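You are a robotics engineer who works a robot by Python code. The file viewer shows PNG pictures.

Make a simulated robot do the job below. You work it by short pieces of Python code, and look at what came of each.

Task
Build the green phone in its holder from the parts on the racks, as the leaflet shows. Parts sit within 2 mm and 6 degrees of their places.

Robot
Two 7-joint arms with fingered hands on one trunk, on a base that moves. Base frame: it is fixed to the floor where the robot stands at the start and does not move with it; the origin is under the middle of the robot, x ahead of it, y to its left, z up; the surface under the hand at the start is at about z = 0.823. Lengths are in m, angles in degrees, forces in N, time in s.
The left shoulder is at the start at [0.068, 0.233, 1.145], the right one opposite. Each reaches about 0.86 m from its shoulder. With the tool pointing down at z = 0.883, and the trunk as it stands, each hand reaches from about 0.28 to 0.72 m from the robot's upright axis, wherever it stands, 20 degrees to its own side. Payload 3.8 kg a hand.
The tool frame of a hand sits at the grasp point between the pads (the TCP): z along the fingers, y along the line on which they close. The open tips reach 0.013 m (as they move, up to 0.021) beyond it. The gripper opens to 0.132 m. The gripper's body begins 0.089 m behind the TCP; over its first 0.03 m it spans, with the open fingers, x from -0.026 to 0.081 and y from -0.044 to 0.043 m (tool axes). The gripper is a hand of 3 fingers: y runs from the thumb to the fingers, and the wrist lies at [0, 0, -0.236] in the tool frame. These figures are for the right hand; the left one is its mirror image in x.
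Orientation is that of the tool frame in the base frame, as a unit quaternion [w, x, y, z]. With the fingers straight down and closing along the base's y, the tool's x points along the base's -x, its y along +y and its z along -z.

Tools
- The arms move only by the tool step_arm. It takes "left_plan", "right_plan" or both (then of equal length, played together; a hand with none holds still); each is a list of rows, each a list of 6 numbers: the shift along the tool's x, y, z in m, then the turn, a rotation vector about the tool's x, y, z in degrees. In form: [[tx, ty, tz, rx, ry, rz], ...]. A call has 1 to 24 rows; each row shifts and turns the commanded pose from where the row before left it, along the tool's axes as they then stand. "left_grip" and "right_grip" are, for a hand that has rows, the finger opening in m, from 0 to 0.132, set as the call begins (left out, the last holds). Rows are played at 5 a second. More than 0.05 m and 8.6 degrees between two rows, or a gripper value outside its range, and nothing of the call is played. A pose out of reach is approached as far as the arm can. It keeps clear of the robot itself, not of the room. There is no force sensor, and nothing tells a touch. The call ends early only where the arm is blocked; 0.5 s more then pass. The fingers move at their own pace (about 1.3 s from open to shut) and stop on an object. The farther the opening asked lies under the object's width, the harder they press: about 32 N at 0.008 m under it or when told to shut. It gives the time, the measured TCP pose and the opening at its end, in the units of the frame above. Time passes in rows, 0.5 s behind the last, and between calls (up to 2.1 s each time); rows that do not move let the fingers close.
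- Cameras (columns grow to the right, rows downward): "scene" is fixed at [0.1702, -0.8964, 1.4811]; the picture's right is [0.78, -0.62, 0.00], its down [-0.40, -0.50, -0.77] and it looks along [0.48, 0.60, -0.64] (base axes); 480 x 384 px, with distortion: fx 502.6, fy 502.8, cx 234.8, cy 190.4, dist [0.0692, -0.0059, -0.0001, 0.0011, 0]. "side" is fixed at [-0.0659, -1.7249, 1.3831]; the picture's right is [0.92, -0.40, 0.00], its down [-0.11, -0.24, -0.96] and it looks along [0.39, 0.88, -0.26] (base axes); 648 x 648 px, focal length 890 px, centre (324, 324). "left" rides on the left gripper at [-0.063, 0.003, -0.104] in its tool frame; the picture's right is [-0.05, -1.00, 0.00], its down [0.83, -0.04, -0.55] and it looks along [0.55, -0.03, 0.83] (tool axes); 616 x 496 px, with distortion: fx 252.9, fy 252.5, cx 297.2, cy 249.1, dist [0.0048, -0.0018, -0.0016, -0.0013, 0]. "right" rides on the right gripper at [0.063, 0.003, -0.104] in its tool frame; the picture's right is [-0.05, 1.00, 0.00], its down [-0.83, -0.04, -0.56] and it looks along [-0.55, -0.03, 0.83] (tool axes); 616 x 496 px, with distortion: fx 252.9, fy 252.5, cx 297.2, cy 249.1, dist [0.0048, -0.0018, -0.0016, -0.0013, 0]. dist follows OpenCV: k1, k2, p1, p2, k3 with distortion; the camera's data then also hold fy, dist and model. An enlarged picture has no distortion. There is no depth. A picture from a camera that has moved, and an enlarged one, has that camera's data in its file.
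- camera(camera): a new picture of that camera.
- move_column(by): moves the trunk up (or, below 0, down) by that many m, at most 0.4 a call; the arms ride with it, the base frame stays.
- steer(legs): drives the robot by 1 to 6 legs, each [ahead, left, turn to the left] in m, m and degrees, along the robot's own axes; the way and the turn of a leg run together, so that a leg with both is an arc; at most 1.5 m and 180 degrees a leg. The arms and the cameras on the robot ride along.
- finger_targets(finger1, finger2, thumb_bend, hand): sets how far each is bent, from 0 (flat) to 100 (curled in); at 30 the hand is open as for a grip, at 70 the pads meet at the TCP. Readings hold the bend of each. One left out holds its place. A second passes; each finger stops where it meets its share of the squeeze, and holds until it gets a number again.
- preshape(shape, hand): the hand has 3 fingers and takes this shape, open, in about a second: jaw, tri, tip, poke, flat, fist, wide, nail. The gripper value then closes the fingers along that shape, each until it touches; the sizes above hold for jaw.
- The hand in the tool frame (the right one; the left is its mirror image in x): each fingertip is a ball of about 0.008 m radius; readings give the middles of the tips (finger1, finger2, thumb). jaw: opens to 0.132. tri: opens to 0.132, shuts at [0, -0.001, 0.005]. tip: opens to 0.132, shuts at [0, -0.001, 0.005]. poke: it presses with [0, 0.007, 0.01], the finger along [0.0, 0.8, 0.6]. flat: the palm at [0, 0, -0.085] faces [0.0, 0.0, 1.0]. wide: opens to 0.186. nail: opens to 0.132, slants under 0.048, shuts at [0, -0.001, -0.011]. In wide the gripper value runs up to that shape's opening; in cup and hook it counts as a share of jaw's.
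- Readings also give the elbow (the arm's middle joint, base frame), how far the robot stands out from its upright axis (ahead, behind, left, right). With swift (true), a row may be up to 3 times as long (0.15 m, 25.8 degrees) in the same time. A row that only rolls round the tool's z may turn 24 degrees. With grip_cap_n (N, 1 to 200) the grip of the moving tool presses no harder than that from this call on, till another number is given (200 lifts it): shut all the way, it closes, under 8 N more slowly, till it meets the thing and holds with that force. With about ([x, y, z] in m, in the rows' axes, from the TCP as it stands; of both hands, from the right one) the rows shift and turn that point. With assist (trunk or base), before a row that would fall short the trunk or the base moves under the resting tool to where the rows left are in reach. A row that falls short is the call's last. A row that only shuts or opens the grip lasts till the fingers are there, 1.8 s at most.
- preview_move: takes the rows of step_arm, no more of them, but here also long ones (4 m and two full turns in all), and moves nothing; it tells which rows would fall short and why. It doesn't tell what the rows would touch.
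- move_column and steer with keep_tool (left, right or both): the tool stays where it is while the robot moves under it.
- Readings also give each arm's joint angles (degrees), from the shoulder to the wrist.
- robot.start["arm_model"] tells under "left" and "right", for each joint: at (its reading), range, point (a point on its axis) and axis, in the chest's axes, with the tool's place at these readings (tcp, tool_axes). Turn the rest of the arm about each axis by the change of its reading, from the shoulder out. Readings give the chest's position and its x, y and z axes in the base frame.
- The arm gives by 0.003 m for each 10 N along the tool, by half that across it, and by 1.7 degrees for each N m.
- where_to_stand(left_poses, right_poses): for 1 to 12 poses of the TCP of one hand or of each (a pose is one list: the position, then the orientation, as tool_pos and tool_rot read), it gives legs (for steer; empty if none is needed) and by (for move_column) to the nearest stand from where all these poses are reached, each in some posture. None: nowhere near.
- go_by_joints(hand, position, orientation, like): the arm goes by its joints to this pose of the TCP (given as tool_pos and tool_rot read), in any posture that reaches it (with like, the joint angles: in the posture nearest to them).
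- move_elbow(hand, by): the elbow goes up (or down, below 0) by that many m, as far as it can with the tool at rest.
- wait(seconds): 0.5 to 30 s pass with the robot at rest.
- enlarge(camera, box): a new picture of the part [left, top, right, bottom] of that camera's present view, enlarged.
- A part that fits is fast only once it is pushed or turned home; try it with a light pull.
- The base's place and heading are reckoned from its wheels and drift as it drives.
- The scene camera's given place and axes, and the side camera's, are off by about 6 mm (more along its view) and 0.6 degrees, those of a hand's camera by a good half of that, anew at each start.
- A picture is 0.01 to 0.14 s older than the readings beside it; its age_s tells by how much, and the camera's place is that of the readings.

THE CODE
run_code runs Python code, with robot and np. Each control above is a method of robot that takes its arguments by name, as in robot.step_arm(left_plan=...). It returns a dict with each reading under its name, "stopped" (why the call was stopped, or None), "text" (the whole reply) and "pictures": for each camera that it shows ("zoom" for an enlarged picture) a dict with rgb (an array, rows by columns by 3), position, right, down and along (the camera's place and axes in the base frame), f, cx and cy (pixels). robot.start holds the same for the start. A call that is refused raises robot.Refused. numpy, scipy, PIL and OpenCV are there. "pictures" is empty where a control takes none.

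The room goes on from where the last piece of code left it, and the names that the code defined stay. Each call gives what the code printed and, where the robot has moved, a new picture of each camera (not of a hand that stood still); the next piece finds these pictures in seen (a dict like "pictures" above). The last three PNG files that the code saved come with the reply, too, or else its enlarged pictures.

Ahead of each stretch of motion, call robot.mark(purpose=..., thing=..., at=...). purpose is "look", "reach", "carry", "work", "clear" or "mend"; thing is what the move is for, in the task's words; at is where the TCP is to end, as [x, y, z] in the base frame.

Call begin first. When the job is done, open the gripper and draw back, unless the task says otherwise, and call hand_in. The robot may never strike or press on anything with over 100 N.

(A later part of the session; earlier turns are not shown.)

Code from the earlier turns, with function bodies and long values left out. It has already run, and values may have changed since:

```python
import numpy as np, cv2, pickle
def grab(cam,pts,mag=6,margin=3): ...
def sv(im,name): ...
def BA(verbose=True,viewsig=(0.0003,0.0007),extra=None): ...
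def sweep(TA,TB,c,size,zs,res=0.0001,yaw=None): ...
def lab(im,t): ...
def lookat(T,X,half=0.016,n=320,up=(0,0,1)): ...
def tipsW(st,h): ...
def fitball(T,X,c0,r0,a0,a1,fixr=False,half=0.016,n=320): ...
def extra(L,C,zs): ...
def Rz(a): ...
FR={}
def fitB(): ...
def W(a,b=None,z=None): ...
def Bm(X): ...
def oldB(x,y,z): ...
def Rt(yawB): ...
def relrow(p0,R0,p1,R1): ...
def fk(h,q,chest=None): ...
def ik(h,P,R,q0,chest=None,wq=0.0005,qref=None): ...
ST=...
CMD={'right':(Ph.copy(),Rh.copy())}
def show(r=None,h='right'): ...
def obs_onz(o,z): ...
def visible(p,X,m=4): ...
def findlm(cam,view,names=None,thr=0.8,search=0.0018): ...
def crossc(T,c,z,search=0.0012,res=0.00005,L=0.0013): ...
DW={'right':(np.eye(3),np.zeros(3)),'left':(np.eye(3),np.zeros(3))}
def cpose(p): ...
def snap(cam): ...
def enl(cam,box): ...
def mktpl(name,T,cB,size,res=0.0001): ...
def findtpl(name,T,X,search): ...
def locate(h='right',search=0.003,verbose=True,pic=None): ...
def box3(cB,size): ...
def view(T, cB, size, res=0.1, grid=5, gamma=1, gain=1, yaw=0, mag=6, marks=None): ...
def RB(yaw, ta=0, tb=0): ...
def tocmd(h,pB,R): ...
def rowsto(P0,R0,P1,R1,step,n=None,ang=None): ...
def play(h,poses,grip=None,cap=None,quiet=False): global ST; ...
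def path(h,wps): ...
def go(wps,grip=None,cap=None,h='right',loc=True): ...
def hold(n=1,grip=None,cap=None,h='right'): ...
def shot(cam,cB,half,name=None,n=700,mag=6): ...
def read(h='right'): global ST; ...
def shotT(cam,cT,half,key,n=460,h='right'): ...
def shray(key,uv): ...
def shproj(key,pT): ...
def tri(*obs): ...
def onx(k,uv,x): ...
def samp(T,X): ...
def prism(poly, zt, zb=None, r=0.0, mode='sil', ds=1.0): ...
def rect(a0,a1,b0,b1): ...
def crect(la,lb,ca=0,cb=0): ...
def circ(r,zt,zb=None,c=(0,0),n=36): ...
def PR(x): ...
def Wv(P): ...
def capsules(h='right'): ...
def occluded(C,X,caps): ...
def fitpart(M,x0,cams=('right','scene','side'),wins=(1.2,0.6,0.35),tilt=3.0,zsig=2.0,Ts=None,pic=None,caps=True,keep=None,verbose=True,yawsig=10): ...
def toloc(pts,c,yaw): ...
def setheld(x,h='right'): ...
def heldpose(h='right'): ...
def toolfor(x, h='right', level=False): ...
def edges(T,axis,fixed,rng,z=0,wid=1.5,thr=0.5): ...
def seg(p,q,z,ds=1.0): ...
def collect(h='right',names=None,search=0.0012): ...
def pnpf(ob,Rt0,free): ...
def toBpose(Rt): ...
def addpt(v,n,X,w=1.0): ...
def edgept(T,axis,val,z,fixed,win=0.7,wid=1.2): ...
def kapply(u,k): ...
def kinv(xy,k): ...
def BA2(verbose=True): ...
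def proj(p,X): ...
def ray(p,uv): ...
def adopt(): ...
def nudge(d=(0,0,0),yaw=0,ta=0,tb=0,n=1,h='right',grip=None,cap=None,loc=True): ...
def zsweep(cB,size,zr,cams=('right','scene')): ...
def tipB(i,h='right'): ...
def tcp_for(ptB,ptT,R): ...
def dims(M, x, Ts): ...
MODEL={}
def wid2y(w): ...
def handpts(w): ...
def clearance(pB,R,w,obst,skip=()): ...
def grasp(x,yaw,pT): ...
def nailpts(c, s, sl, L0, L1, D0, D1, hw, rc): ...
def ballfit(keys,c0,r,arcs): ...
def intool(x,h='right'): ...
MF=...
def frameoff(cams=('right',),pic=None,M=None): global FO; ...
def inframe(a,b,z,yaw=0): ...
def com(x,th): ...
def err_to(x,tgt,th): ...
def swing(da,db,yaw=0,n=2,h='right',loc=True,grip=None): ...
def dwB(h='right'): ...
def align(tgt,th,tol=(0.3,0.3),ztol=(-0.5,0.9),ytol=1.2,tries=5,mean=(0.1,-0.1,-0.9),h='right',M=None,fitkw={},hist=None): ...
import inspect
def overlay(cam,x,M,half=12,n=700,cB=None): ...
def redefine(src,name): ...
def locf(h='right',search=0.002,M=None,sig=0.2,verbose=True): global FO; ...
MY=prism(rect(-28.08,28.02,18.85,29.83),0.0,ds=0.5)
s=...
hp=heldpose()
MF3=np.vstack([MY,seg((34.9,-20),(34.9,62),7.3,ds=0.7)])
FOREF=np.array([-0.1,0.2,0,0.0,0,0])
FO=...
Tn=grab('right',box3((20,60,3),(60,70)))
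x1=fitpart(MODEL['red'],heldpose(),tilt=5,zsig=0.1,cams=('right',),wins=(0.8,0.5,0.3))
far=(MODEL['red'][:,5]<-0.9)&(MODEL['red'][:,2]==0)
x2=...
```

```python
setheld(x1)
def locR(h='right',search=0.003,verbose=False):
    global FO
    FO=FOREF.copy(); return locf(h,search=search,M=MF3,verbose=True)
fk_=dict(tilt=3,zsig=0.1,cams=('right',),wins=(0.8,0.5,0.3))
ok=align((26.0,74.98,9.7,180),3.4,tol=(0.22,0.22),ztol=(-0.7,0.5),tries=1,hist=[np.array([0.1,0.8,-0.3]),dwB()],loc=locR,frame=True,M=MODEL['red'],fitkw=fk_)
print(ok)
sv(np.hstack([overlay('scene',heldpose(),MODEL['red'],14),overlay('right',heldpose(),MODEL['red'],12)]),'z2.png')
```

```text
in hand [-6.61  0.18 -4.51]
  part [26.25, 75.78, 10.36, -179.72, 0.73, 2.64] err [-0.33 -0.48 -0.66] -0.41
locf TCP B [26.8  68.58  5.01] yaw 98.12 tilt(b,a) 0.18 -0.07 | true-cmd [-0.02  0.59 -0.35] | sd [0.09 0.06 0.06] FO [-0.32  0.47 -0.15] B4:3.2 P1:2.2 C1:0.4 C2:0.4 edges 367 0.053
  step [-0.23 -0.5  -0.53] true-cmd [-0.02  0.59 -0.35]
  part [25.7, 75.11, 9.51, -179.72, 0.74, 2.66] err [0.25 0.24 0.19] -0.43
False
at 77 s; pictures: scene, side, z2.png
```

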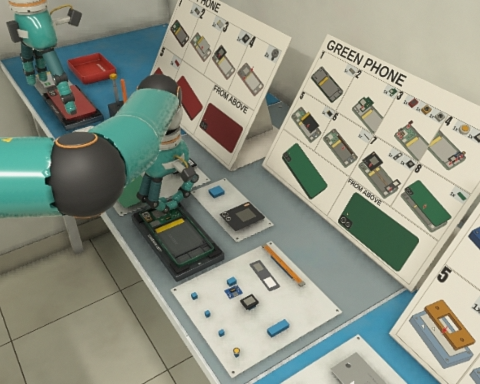

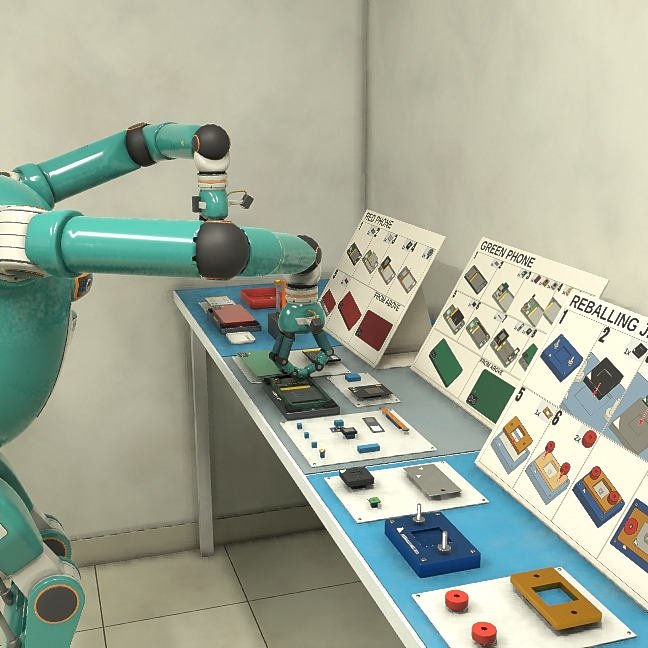

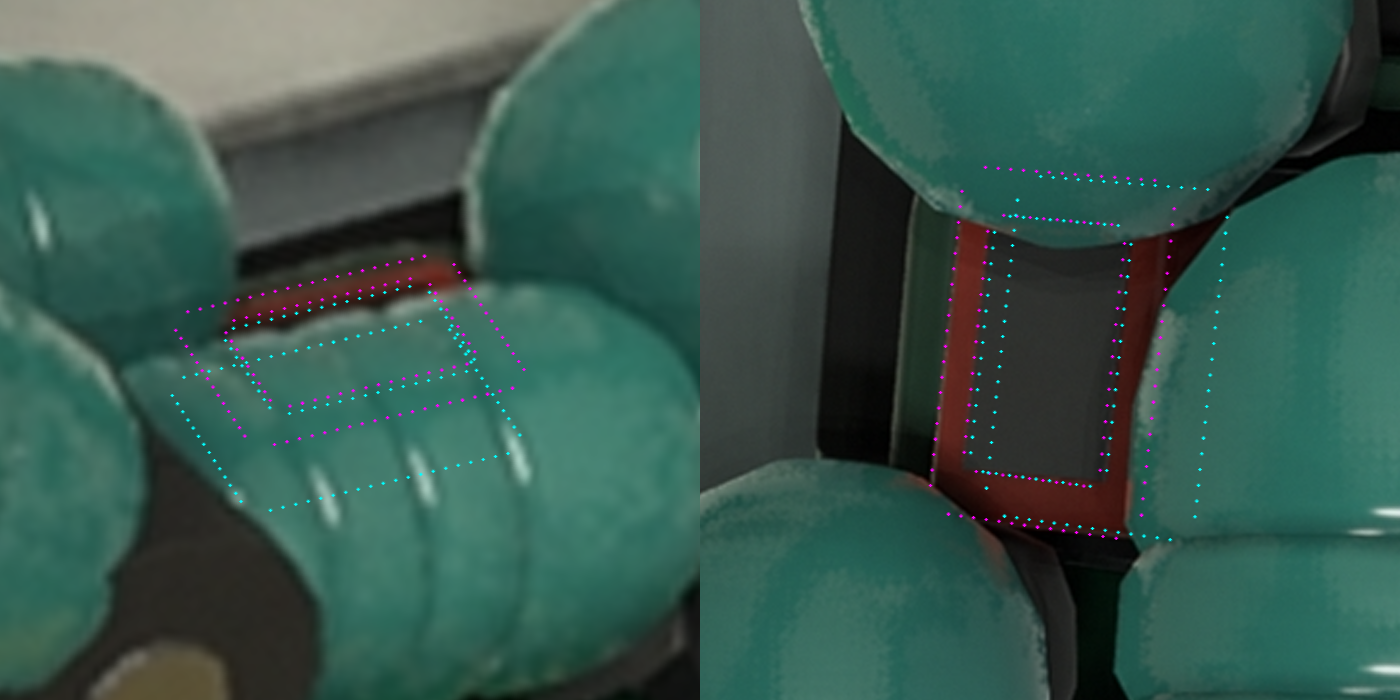

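```python
ok=align((26.1,74.98,9.6,180),3.4,tol=(0.25,0.25),ztol=(-0.6,0.6),tries=2,hist=[dwB()],loc=locR,frame=True,M=MODEL['red'],fitkw=fk_)
print(ok)
if ok:
    hold(1,grip=0.013)
    locR()
    tg=np.r_[inframe(26.0,75.05,3.45,180),0,0]
    x=fitpart(MODEL['red'],tg,tilt=10,zsig=1,cams=('right',),pic='z1.png')
sv(np.hstack([shot('scene',(26,75,4),14),shot('side',(26,75,4),16)]),'z2.png')
```

```text
part [25.7, 75.11, 9.51, -179.72, 0.74, 2.66] err [0.35 0.24 0.09] -0.43
locf TCP B [27.18 69.14  5.42] yaw 98.09 tilt(b,a) 0.14 -0.06 | true-cmd [ 0.01  0.9  -0.03] | sd [0.09 0.06 0.06] FO [-0.36  0.4  -0.13] B4:2.9 P1:2.1 C1:0.3 C2:0.5 edges 366 0.05
  step [0.35 0.24 0.09] true-cmd [ 0.01  0.9  -0.03]
  part [26.08, 75.67, 9.93, -179.75, 0.76, 2.62] err [-0.09 -0.37 -0.33] -0.38
locf TCP B [27.23 69.18  5.27] yaw 98.10 tilt(b,a) 0.14 -0.07 | true-cmd [ 0.13  1.16 -0.02] | sd [0.09 0.06 0.06] FO [-0.32  0.43 -0.15] B4:2.8 P1:2.0 C1:0.6 C2:0.8 edges 366 0.049
  step [-0.07 -0.21 -0.17] true-cmd [ 0.13  1.16 -0.02]
  part [26.13, 75.7, 9.77, -179.75, 0.75, 2.62] err [-0.07 -0.39 -0.17] -0.41
False
at 78 s; pictures: scene, side, z2.png
```

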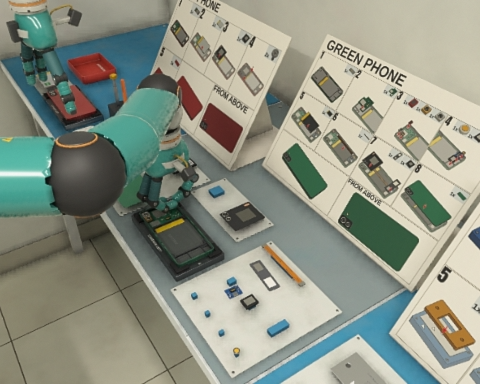

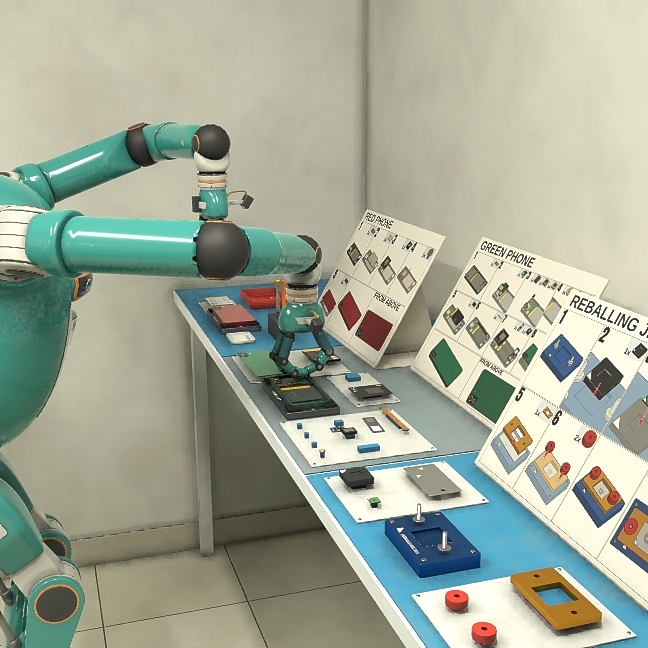

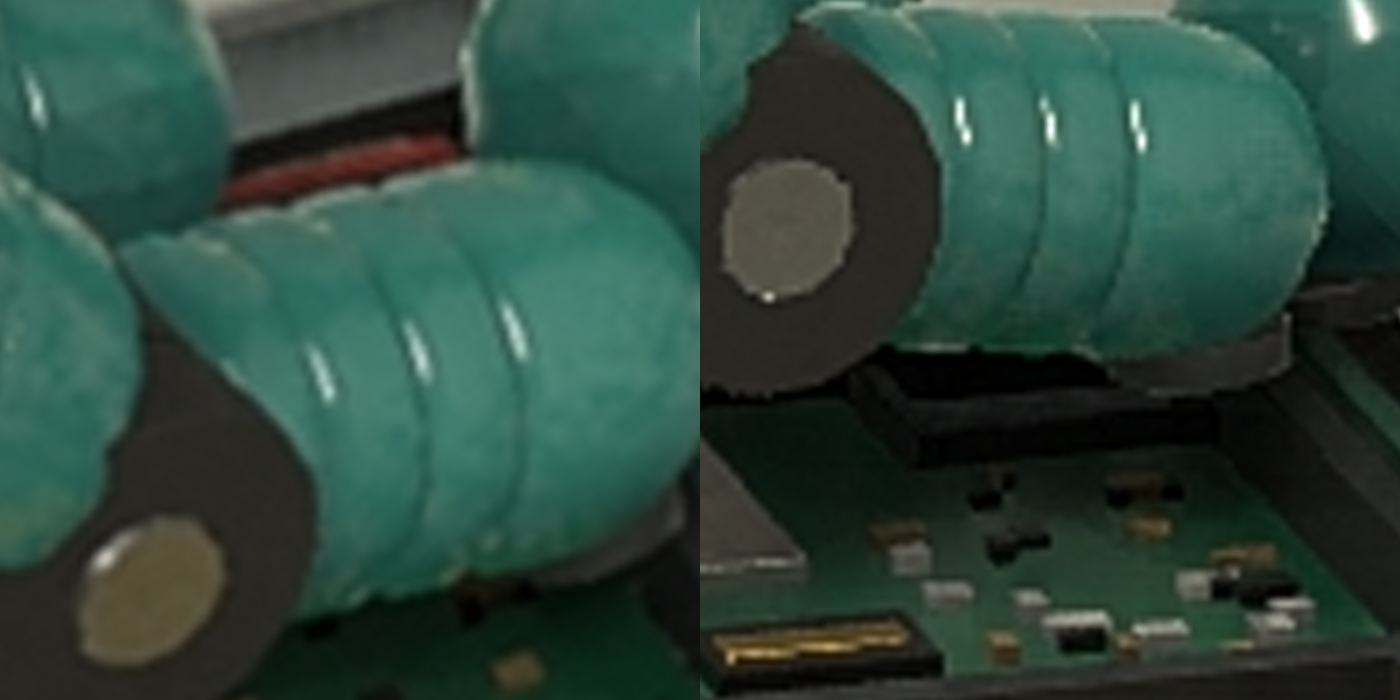

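```python
nudge((0.0,-0.3,-0.45),loc=False); locR()
e,ey=err_to(heldpose(),inframe(26.1,74.98,9.6,180),3.4); print(np.round(heldpose(),2),e,ey)
if abs(e[0])<0.32 and -0.25<e[1]<0.33:
    hold(1,grip=0.013)
    locR()
    tg=np.r_[inframe(26.0,75.05,3.45,180),0,0]
    x=fitpart(MODEL['red'],tg,tilt=10,zsig=1,cams=('right',),pic='z1.png')
sv(np.hstack([shot('scene',(26,75,4),14),shot('side',(26,75,4),16)]),'z2.png')
```

```text
t 78.4 stop None B [25.27 68.48  5.05] cmd [27.1  67.72  4.83] roterr [-0.14 -0.1   0.25] w 0.0017 bend [77.0, 73.0, 59.0] tips [[0.0116, 0.0028, -0.0117], [-0.0115, 0.0114, -0.0109], [-0.0005, -0.0114, -0.0113]] q [94.2, 63.6, -78.7, 91.0, -89.0, 78.6, 46.1] chest [0.0217, 0.0001, 1.1328]
locf TCP B [26.6  68.52  5.27] yaw 98.14 tilt(b,a) 0.16 -0.07 | true-cmd [-0.5   0.8   0.43] | sd [0.09 0.07 0.06] FO [-0.33  0.44 -0.16] B4:3.4 P1:2.2 C1:0.7 C2:0.4 edges 367 0.052
[  25.5    75.04    9.77 -179.7     0.75    2.63] [ 0.57  0.28 -0.17] 359.54
at 78 s; pictures: scene, side, z2.png
```

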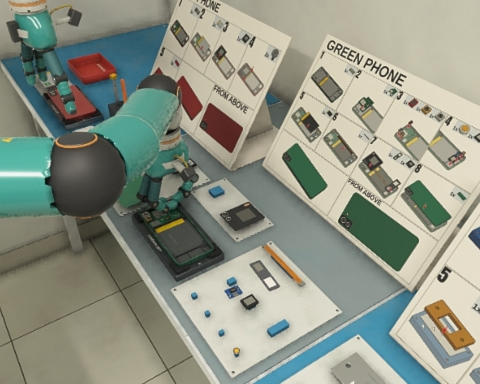

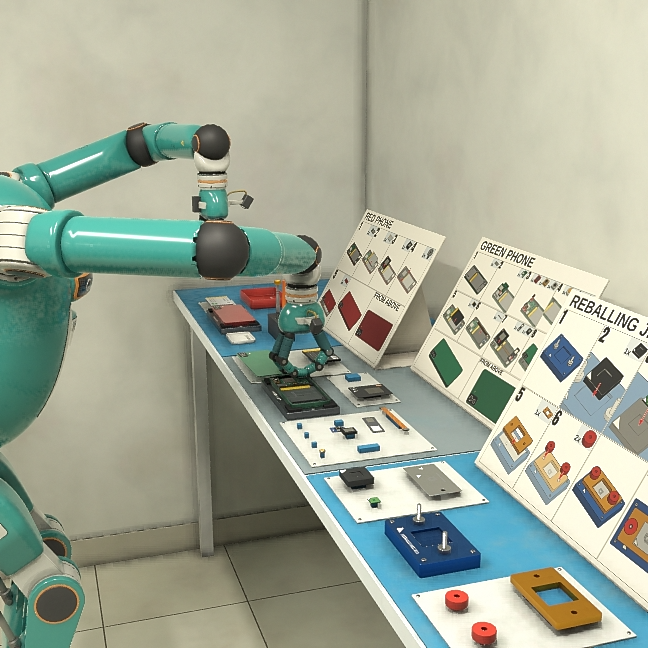

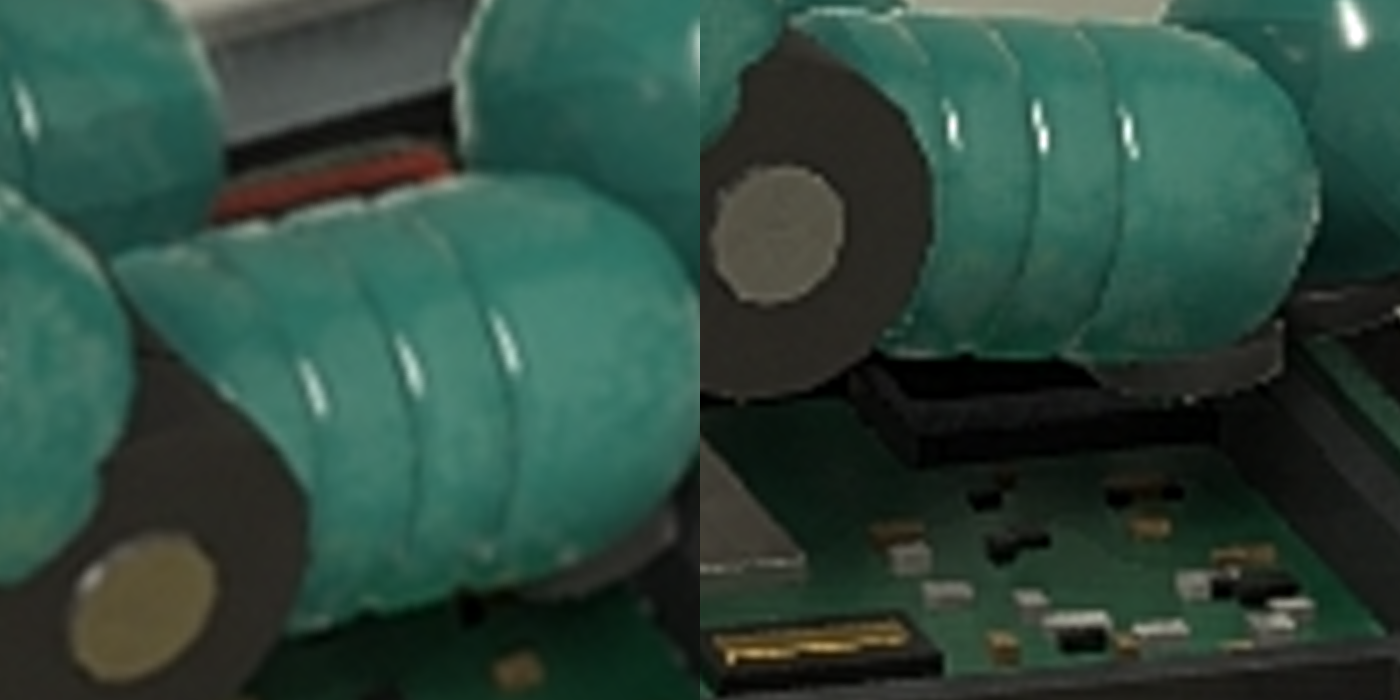

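```python
def trial(cmdB):
    P,R=CMD['right']; play('right',[(W(cmdB),R)],quiet=True); locR()
    xx=fitpart(MODEL['red'],heldpose(),verbose=False,**fk_)
    if np.linalg.norm(xx[:2]-heldpose()[:2])>0.15: print('shifted'); setheld(xx)
    e,ey=err_to(heldpose(),inframe(26.05,75.0,9.6,180),3.4); print(np.round(heldpose(),2),e); return e
ok=False
for c in ((27.17,68.0,4.35),(27.17,68.0,5.0),(27.17,68.0,4.35)):
    e=trial(c)
    if abs(e[0])<0.32 and -0.3<e[1]<0.33: ok=True; break
if ok:
    hold(1,grip=0.013)
    locR()
    tg=np.r_[inframe(26.0,75.05,3.45,180),0,0]
    x=fitpart(MODEL['red'],tg,tilt=10,zsig=1,cams=('right',),pic='z1.png')
sv(np.hstack([shot('scene',(26,75,4),14),shot('side',(26,75,4),16)]),'z2.png')
```

```text
locf TCP B [26.61 68.41  4.34] yaw 98.11 tilt(b,a) 0.17 -0.08 | true-cmd [-0.56  0.41 -0.01] | sd [0.09 0.06 0.06] FO [-0.32  0.46 -0.17] B4:3.3 P1:2.2 C1:0.2 C2:0.7 edges 367 0.051
[  25.51   74.94    8.85 -179.74    0.73    2.65] [0.51 0.43 0.75]
locf TCP B [26.62 68.39  4.34] yaw 98.09 tilt(b,a) 0.15 -0.08 | true-cmd [-0.55  0.39 -0.66] | sd [0.09 0.07 0.06] FO [-0.36  0.43 -0.17] B4:3.2 P1:2.2 C1:0.6 C2:1.0 edges 367 0.052
[  25.52   74.92    8.84 -179.75    0.74    2.63] [0.48 0.41 0.76]
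locf TCP B [27.1  69.13  4.32] yaw 98.08 tilt(b,a) 0.15 -0.07 | true-cmd [-0.07  1.13 -0.03] | sd [0.09 0.06 0.06] FO [-0.35  0.41 -0.16] B4:2.7 P1:2.0 C1:0.3 C2:0.4 edges 366 0.05
[  26.     75.66    8.82 -179.76    0.74    2.63] [-0.01 -0.34  0.78]
at 80 s; pictures: scene, side, z2.png
```

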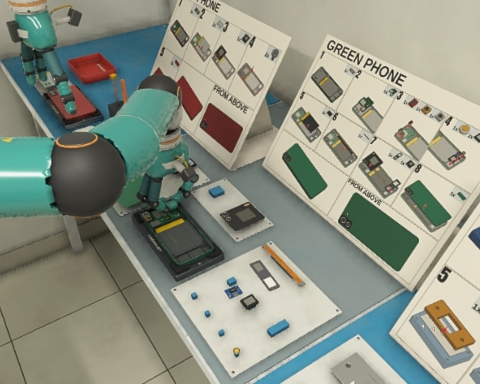

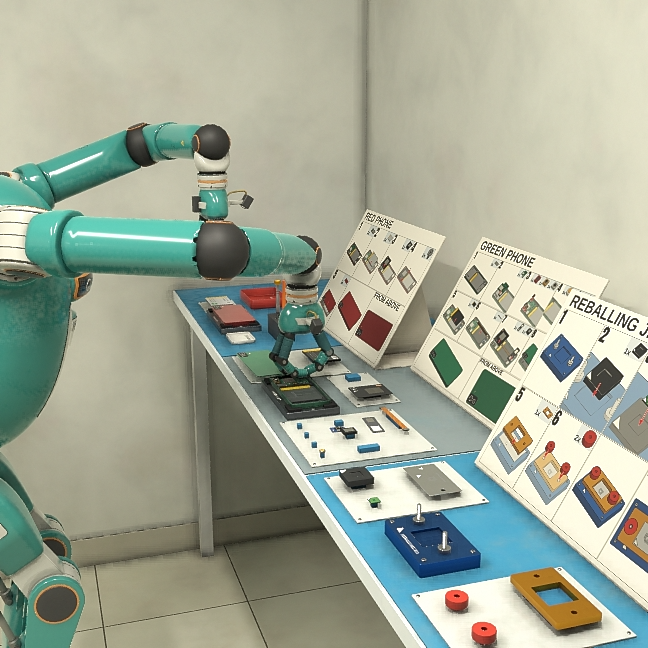

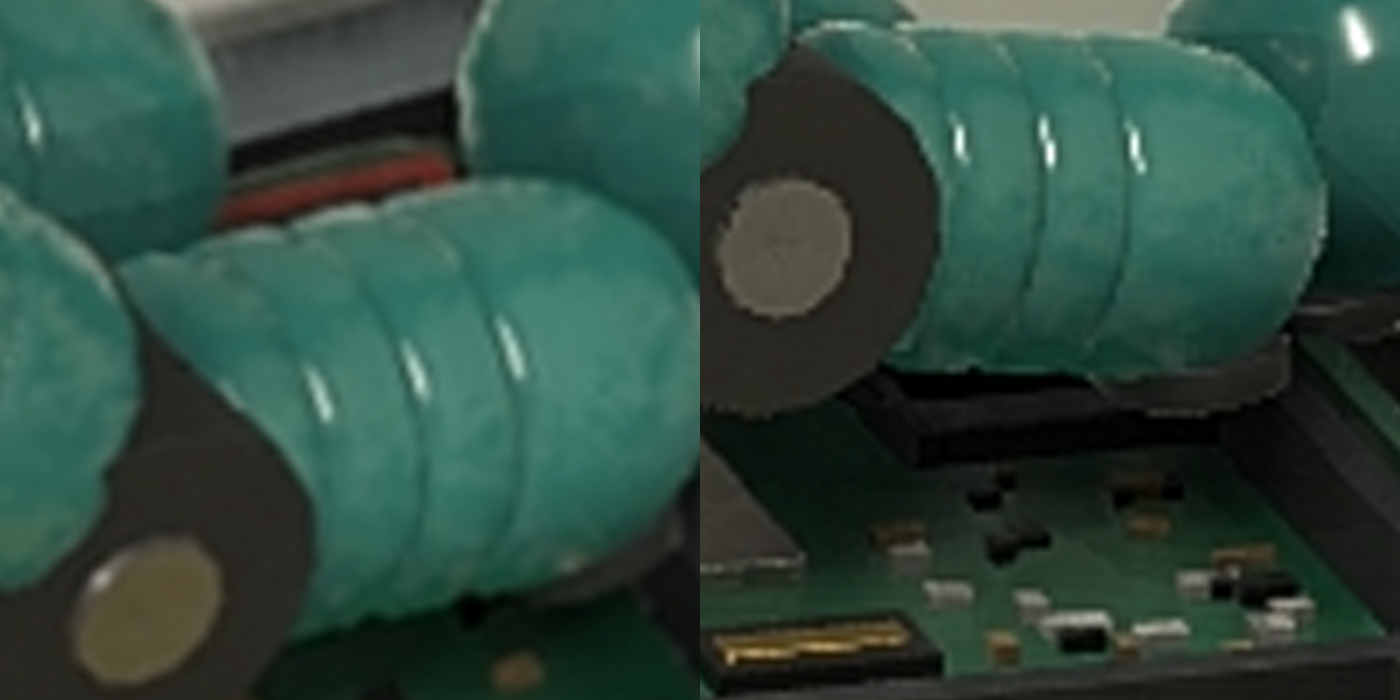

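```python
hold(1,grip=0.013)
locR()
tg=np.r_[inframe(26.0,75.05,3.45,180),0,0]
x=fitpart(MODEL['red'],tg,tilt=10,zsig=1,cams=('right',),pic='z1.png')
sv(np.hstack([shot('scene',(26,75,4),14),shot('side',(26,75,4),16)]),'z2.png')
```

```text
t 80.8 stop None B [25.9  69.15  5.55] cmd [27.17 68.    4.35] roterr [-0.14 -0.1   0.25] w 0.0125 bend [72.0, 71.0, 56.0] tips [[0.0123, 0.0134, -0.0102], [-0.0122, 0.0147, -0.0103], [0.0004, -0.0164, -0.0116]] q [94.1, 63.4, -78.7, 90.8, -89.1, 78.6, 46.1] chest [0.0218, 0.0001, 1.1327]
locf TCP B [27.17 69.29  4.3 ] yaw 98.11 tilt(b,a) 0.15 -0.07 | true-cmd [-0.    1.29 -0.05] | sd [0.09 0.06 0.05] FO [-0.29  0.43 -0.15] B4:2.9 P1:2.0 C1:0.3 C2:0.5 edges 366 0.049
part a,b,z [26.25 72.15  8.75] yaw 179.32 tilt(a,b) -3.26 -1.58 sd [0.05 0.31 0.48 0.7  0.83 0.97] [('right', 116, 0.025)]
at 81 s; pictures: scene, right, side, z1.png, z2.png
```

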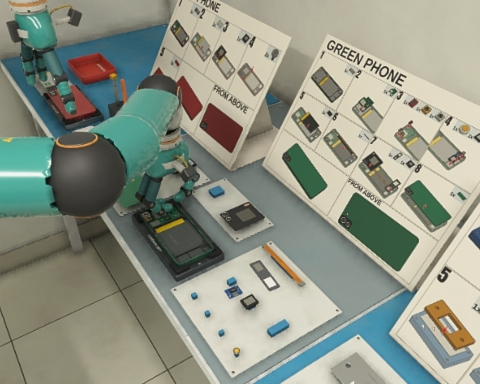

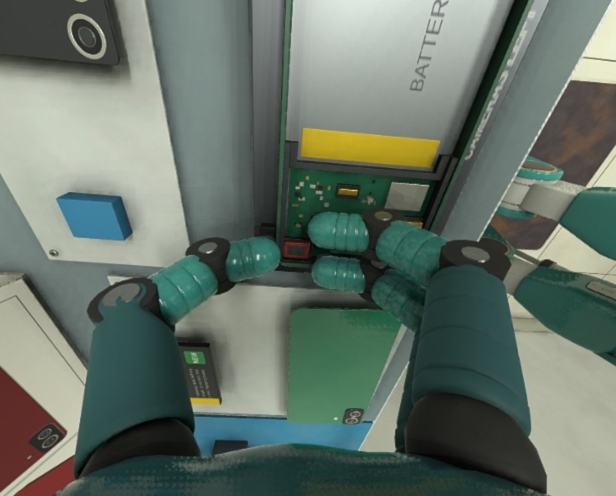

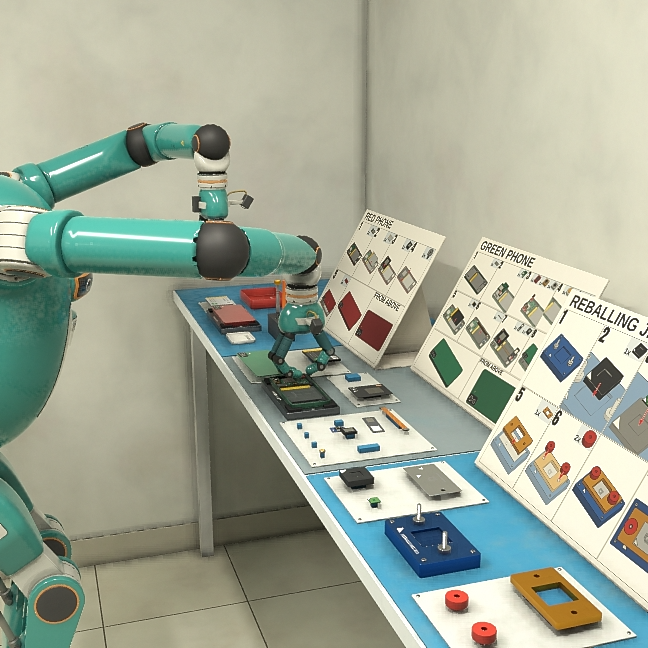

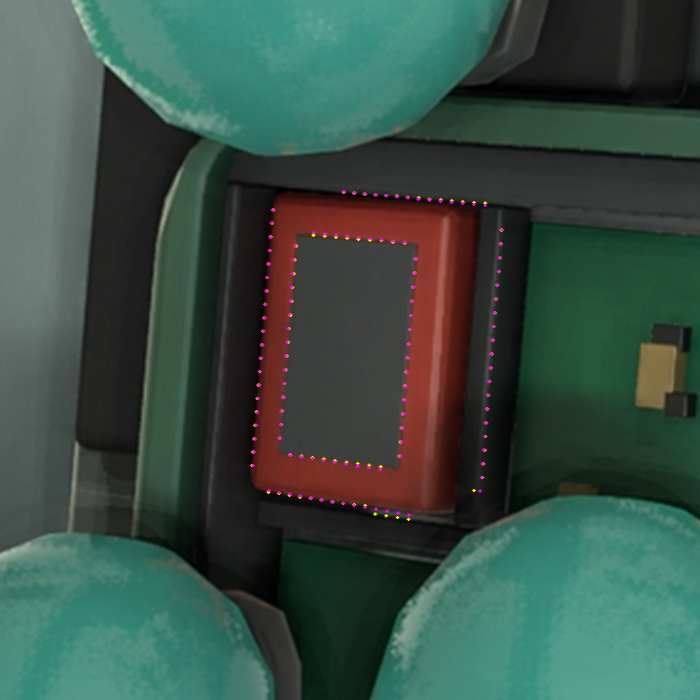

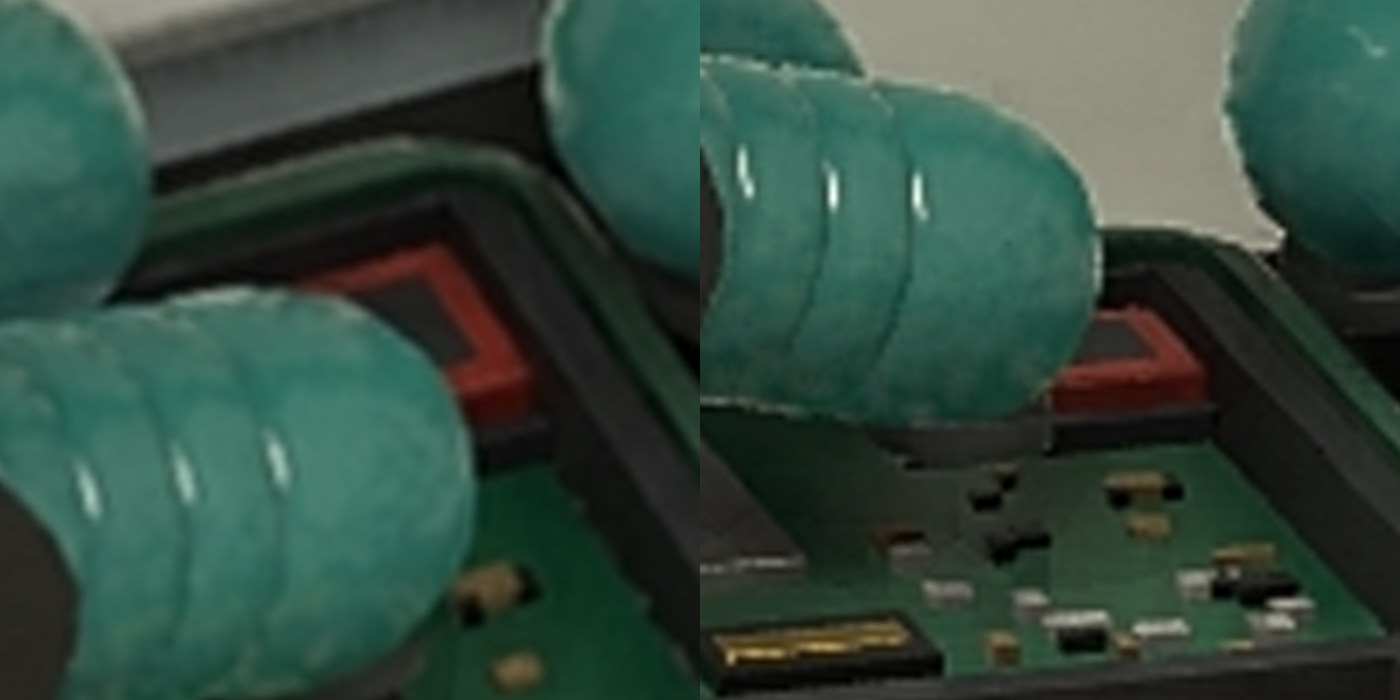

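```python
Mt=MODEL['red'].copy(); Mt[:,3]=Mt[:,2]
x=fitpart(Mt,tg,tilt=5,zsig=1,cams=('right','scene','side'),pic='z1.png',wins=(0.8,0.5,0.3))
sv(np.hstack([overlay('scene',np.r_[inframe(26.0,75.05,3.45,180),0,0],Mt,12),overlay('side',np.r_[inframe(26.0,75.05,3.45,180),0,0],Mt,12)]),'z2.png')
```

```text
part a,b,z [26.01 75.18  4.1 ] yaw 181.48 tilt(a,b) 2.23 1.96 sd [0.06 0.16 0.22 1.25 0.84 2.02] [('right', 116, 0.08), ('scene', 53, 0.129), ('side', 31, 0.144)]
at 81 s; pictures: z1.png, z2.png
```

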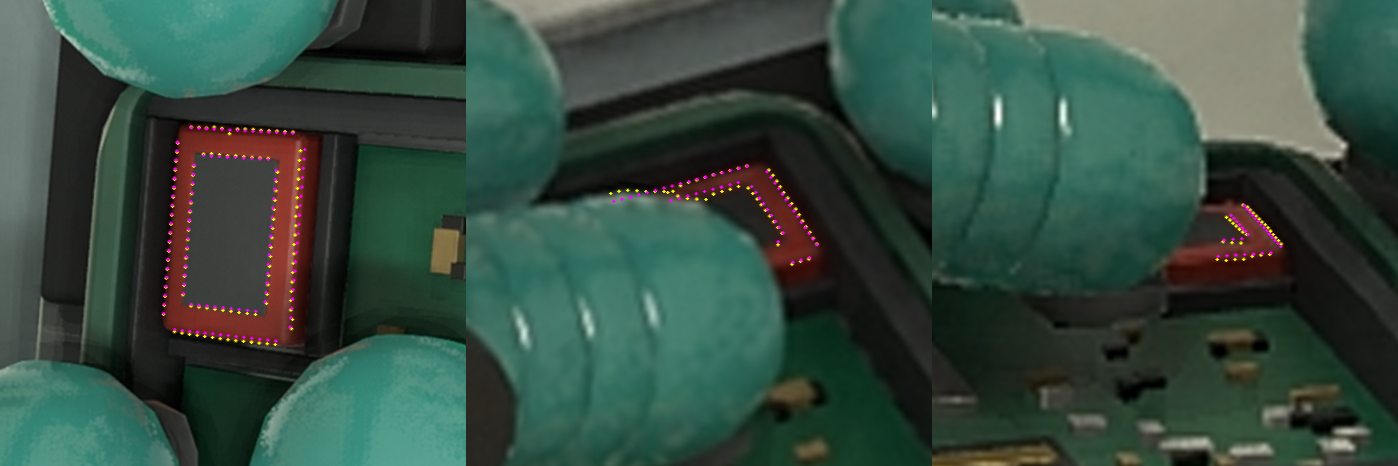

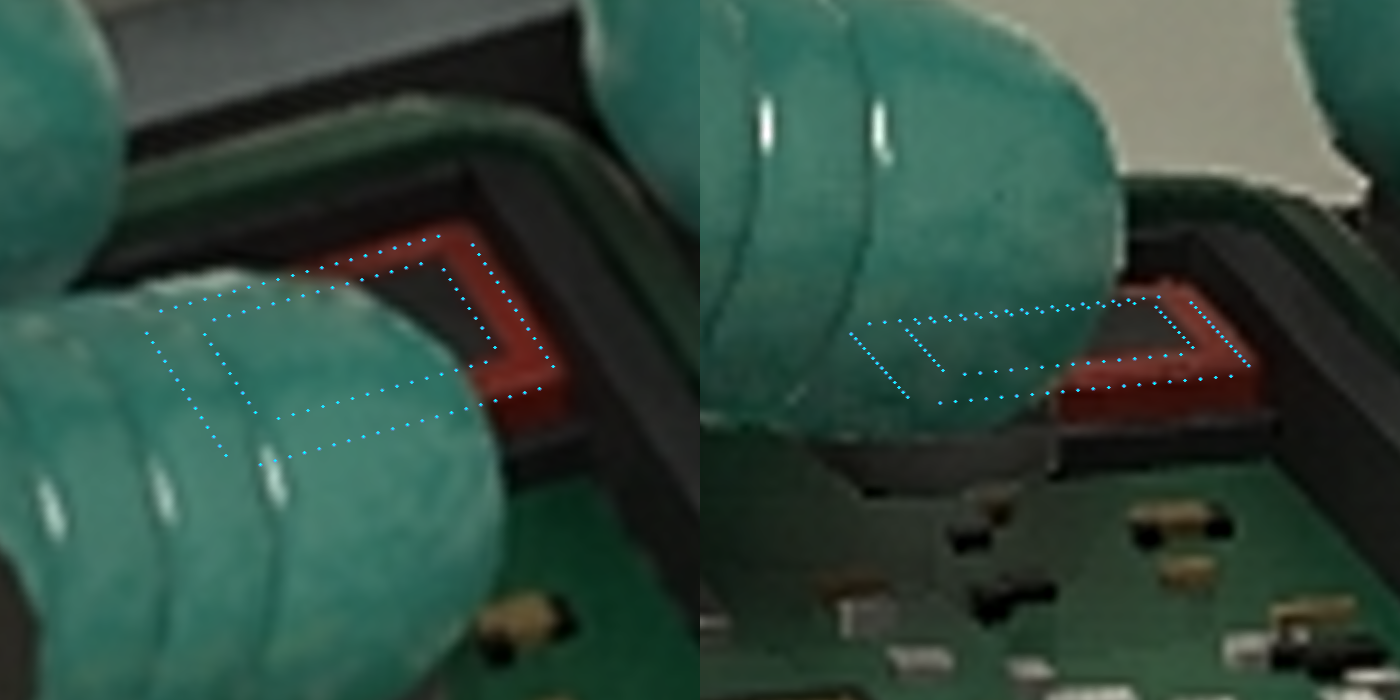

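```python
Rp=RB(92,0,8); TH=(0,-54.4,3.8)
pe=tcp_for((23,73.3,12.6),TH,Rp); print(pe)
robot.mark(purpose='work',thing='red earpiece',at=[float(v) for v in W(pe)])
go([((26,69.3,16),97,12),(tcp_for((23,73.3,30),TH,Rp)*0.5+np.array([26,69.3,22])*0.5+[0,0,3],RB(95,0,4),30),(tcp_for((23,73.3,27),TH,Rp),Rp,30),(tcp_for((23,73.3,19),TH,Rp),Rp,8)],grip=0.09,cap=200,loc=False)
locate()
print(tipB(2),tipB(0),tipB(1))
sv(np.hstack([shot('side',tipB(2)-[0,0,5],22),shot('scene',tipB(2)-[0,0,5],22)]),'z1.png')
```

```text
[-30.30890865  71.40146738  23.92942329]
t 82.2 stop None B [-29.99  71.1   31.05] cmd [-30.31  70.11  30.38] roterr [ 0.23 -0.    0.31] w 0.0882 bend [43.0, 43.0, 43.0] tips [[0.0119, 0.0518, 0.005], [-0.0122, 0.0527, 0.0047], [-0.0002, -0.0536, 0.004]] q [96.8, 67.5, -78.9, 98.8, -81.0, 83.8, 55.8] chest [0.023, 0.0012, 1.1321]
true TCP B [-30.06  70.54  31.24] yaw 91.95 tilt(b,a) 7.54 0.02 | true-cmd [0.25 0.43 0.86] | sd [0.06 0.04 0.12] B1:0.3 L2:0.6 L3:0.1 C1:0.4 C2:0.6 T1:0.5 T2:0.1
[22.51550393 72.57014021 20.24534267] [-81.63552968  56.88605058  33.01802955] [-83.30076601  80.94127258  33.55027257]
at 82 s; pictures: scene, right, side, z1.png
```

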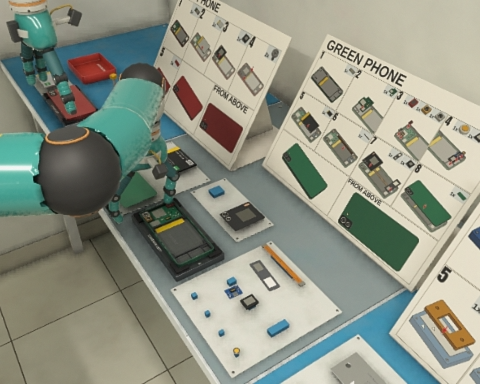

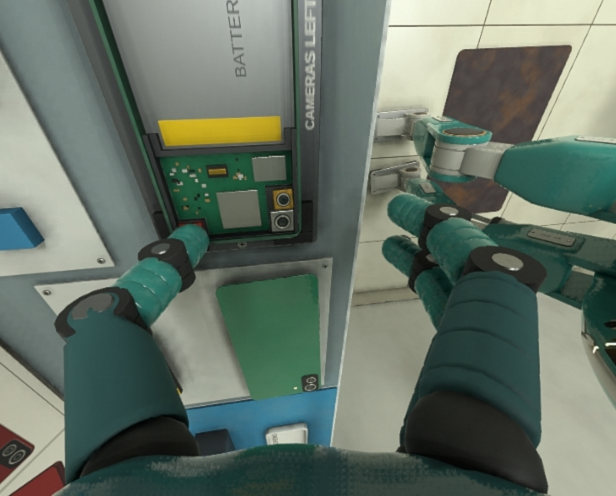

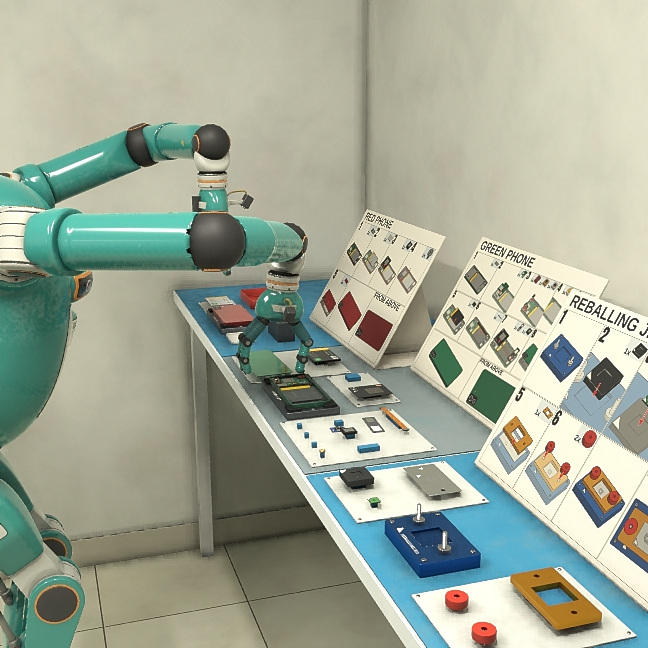

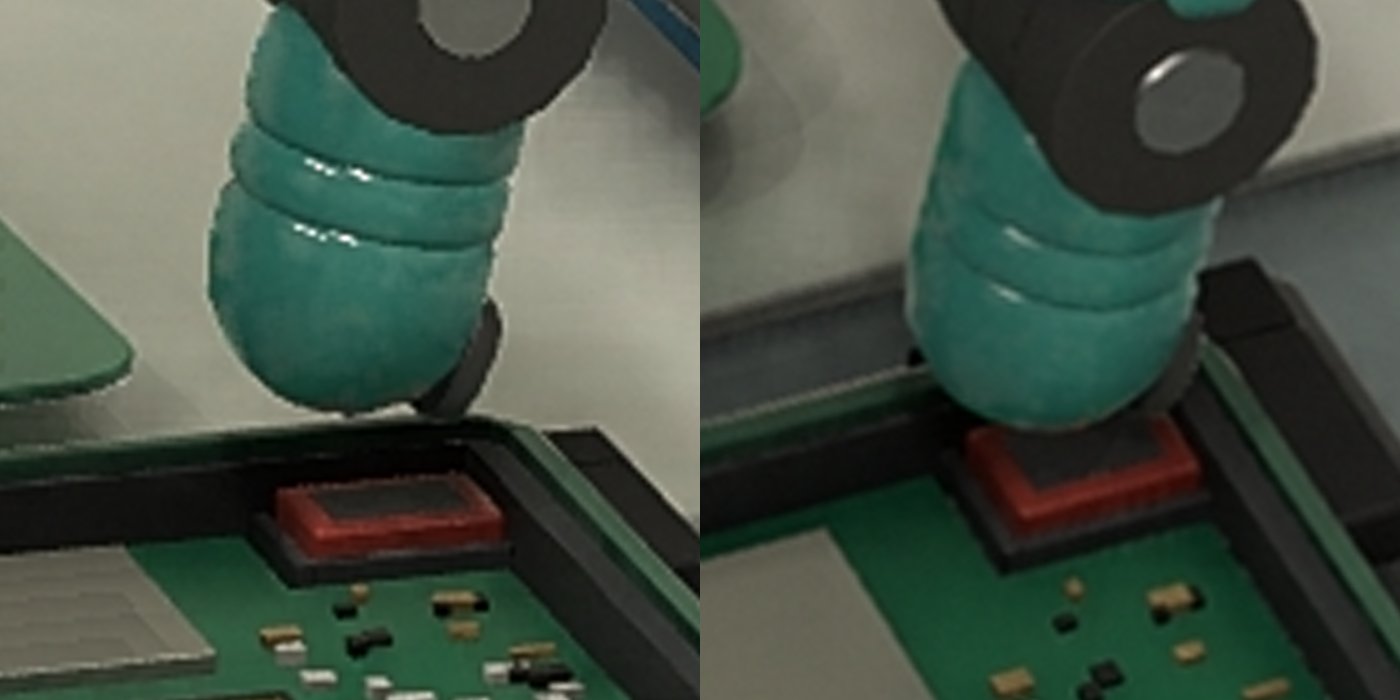

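```python
xs=fitpart(MODEL['silv'][-72:],np.r_[inframe(-25.75,73.1,4.1),0,0],cams=('right','scene'),tilt=5)
xr=fitpart(Mt,np.r_[inframe(26.0,75.1,3.9,180),0,0],tilt=5,zsig=1,cams=('right','scene','side'),wins=(0.8,0.5,0.3))
TH=np.array([-0.2,-53.6,4.0]); dw0=DW['right']
def th(p,R=None): R=Rp if R is None else R; return tcp_for(p,TH,R)
go([(th((24,73.5,14)),Rp,7),(th((24,73.5,9.3)),Rp,2.4)],loc=False)
locate(search=0.005); print('thumb',tipB(2)); DW['right']=dw0
sv(np.hstack([shot('side',(24,74,6),16),shot('scene',(24,74,6),16)]),'z1.png')
robot.mark(purpose='work',thing='silver camera',at=[float(v) for v in W(th((-25.5,72.3,13.6)))])
go([(th((24,73.5,16)),Rp,7),(th((18,73.3,21)),Rp,10),(th((-20,72.4,21)),Rp,25),(th((-25.2,72.2,18)),Rp,8)])
print('thumb',tipB(2))
sv(np.hstack([shot('side',(-25,68,8),18),shot('scene',(-25,68,8),18)]),'z2.png')
```

```text
part a,b,z [-25.98  73.52   4.25] yaw -6.58 tilt(a,b) -0.18 0.35 sd [0.04 0.1  0.18 3.35 1.36 1.35] [('right', 72, 0.011), ('scene', 72, 0.104)]
part a,b,z [25.97 75.12  3.96] yaw 179.12 tilt(a,b) 3.99 -1.96 sd [0.08 0.1  0.08 0.96 0.95 1.02] [('right', 17, 0.051), ('scene', 82, 0.071), ('side', 115, 0.123)]
t 83.1 stop None B [-27.75  70.83  24.75] cmd [-28.73  71.    19.86] roterr [0.77 0.07 0.37] w 0.0884 bend [43.0, 43.0, 43.0] tips [[0.0119, 0.0518, 0.005], [-0.0122, 0.0527, 0.0047], [-0.0007, -0.0523, 0.0035]] q [96.1, 66.7, -79.1, 97.7, -81.6, 83.3, 55.3] chest [0.021, -0.0005, 1.1314]
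true TCP B [-26.67  72.13  25.74] yaw 92.32 tilt(b,a) 7.73 -1.50 | true-cmd [2.06 1.13 5.89] | sd [0.12 0.06 0.32] L2:2.1 C2:1.1 T1:0.8
thumb [24.61264386 74.66531099 15.17821314]
t 84.5 stop None B [-78.15  71.15  29.05] cmd [-77.93  69.7   28.56] roterr [0.05 0.17 0.38] w 0.0891 bend [43.0, 43.0, 43.0] tips [[0.0119, 0.0518, 0.005], [-0.0122, 0.0527, 0.0047], [0.0004, -0.0536, 0.0044]] q [95.2, 71.5, -78.4, 110.2, -81.7, 82.5, 62.8] chest [0.0225, -0.0002, 1.1316]
true TCP B [-78.29  71.56  27.95] yaw 91.96 tilt(b,a) 8.12 -0.05 | true-cmd [-0.36  1.87 -0.6 ] | sd [0.05 0.06 0.18] B1:1.4 L2:0.3 C1:0.5 C2:0.9 T1:0.7 BA2:4.3
thumb [-25.86771011  72.98320844  16.02565764]
at 84 s; pictures: scene, right, side, z1.png, z2.png
```

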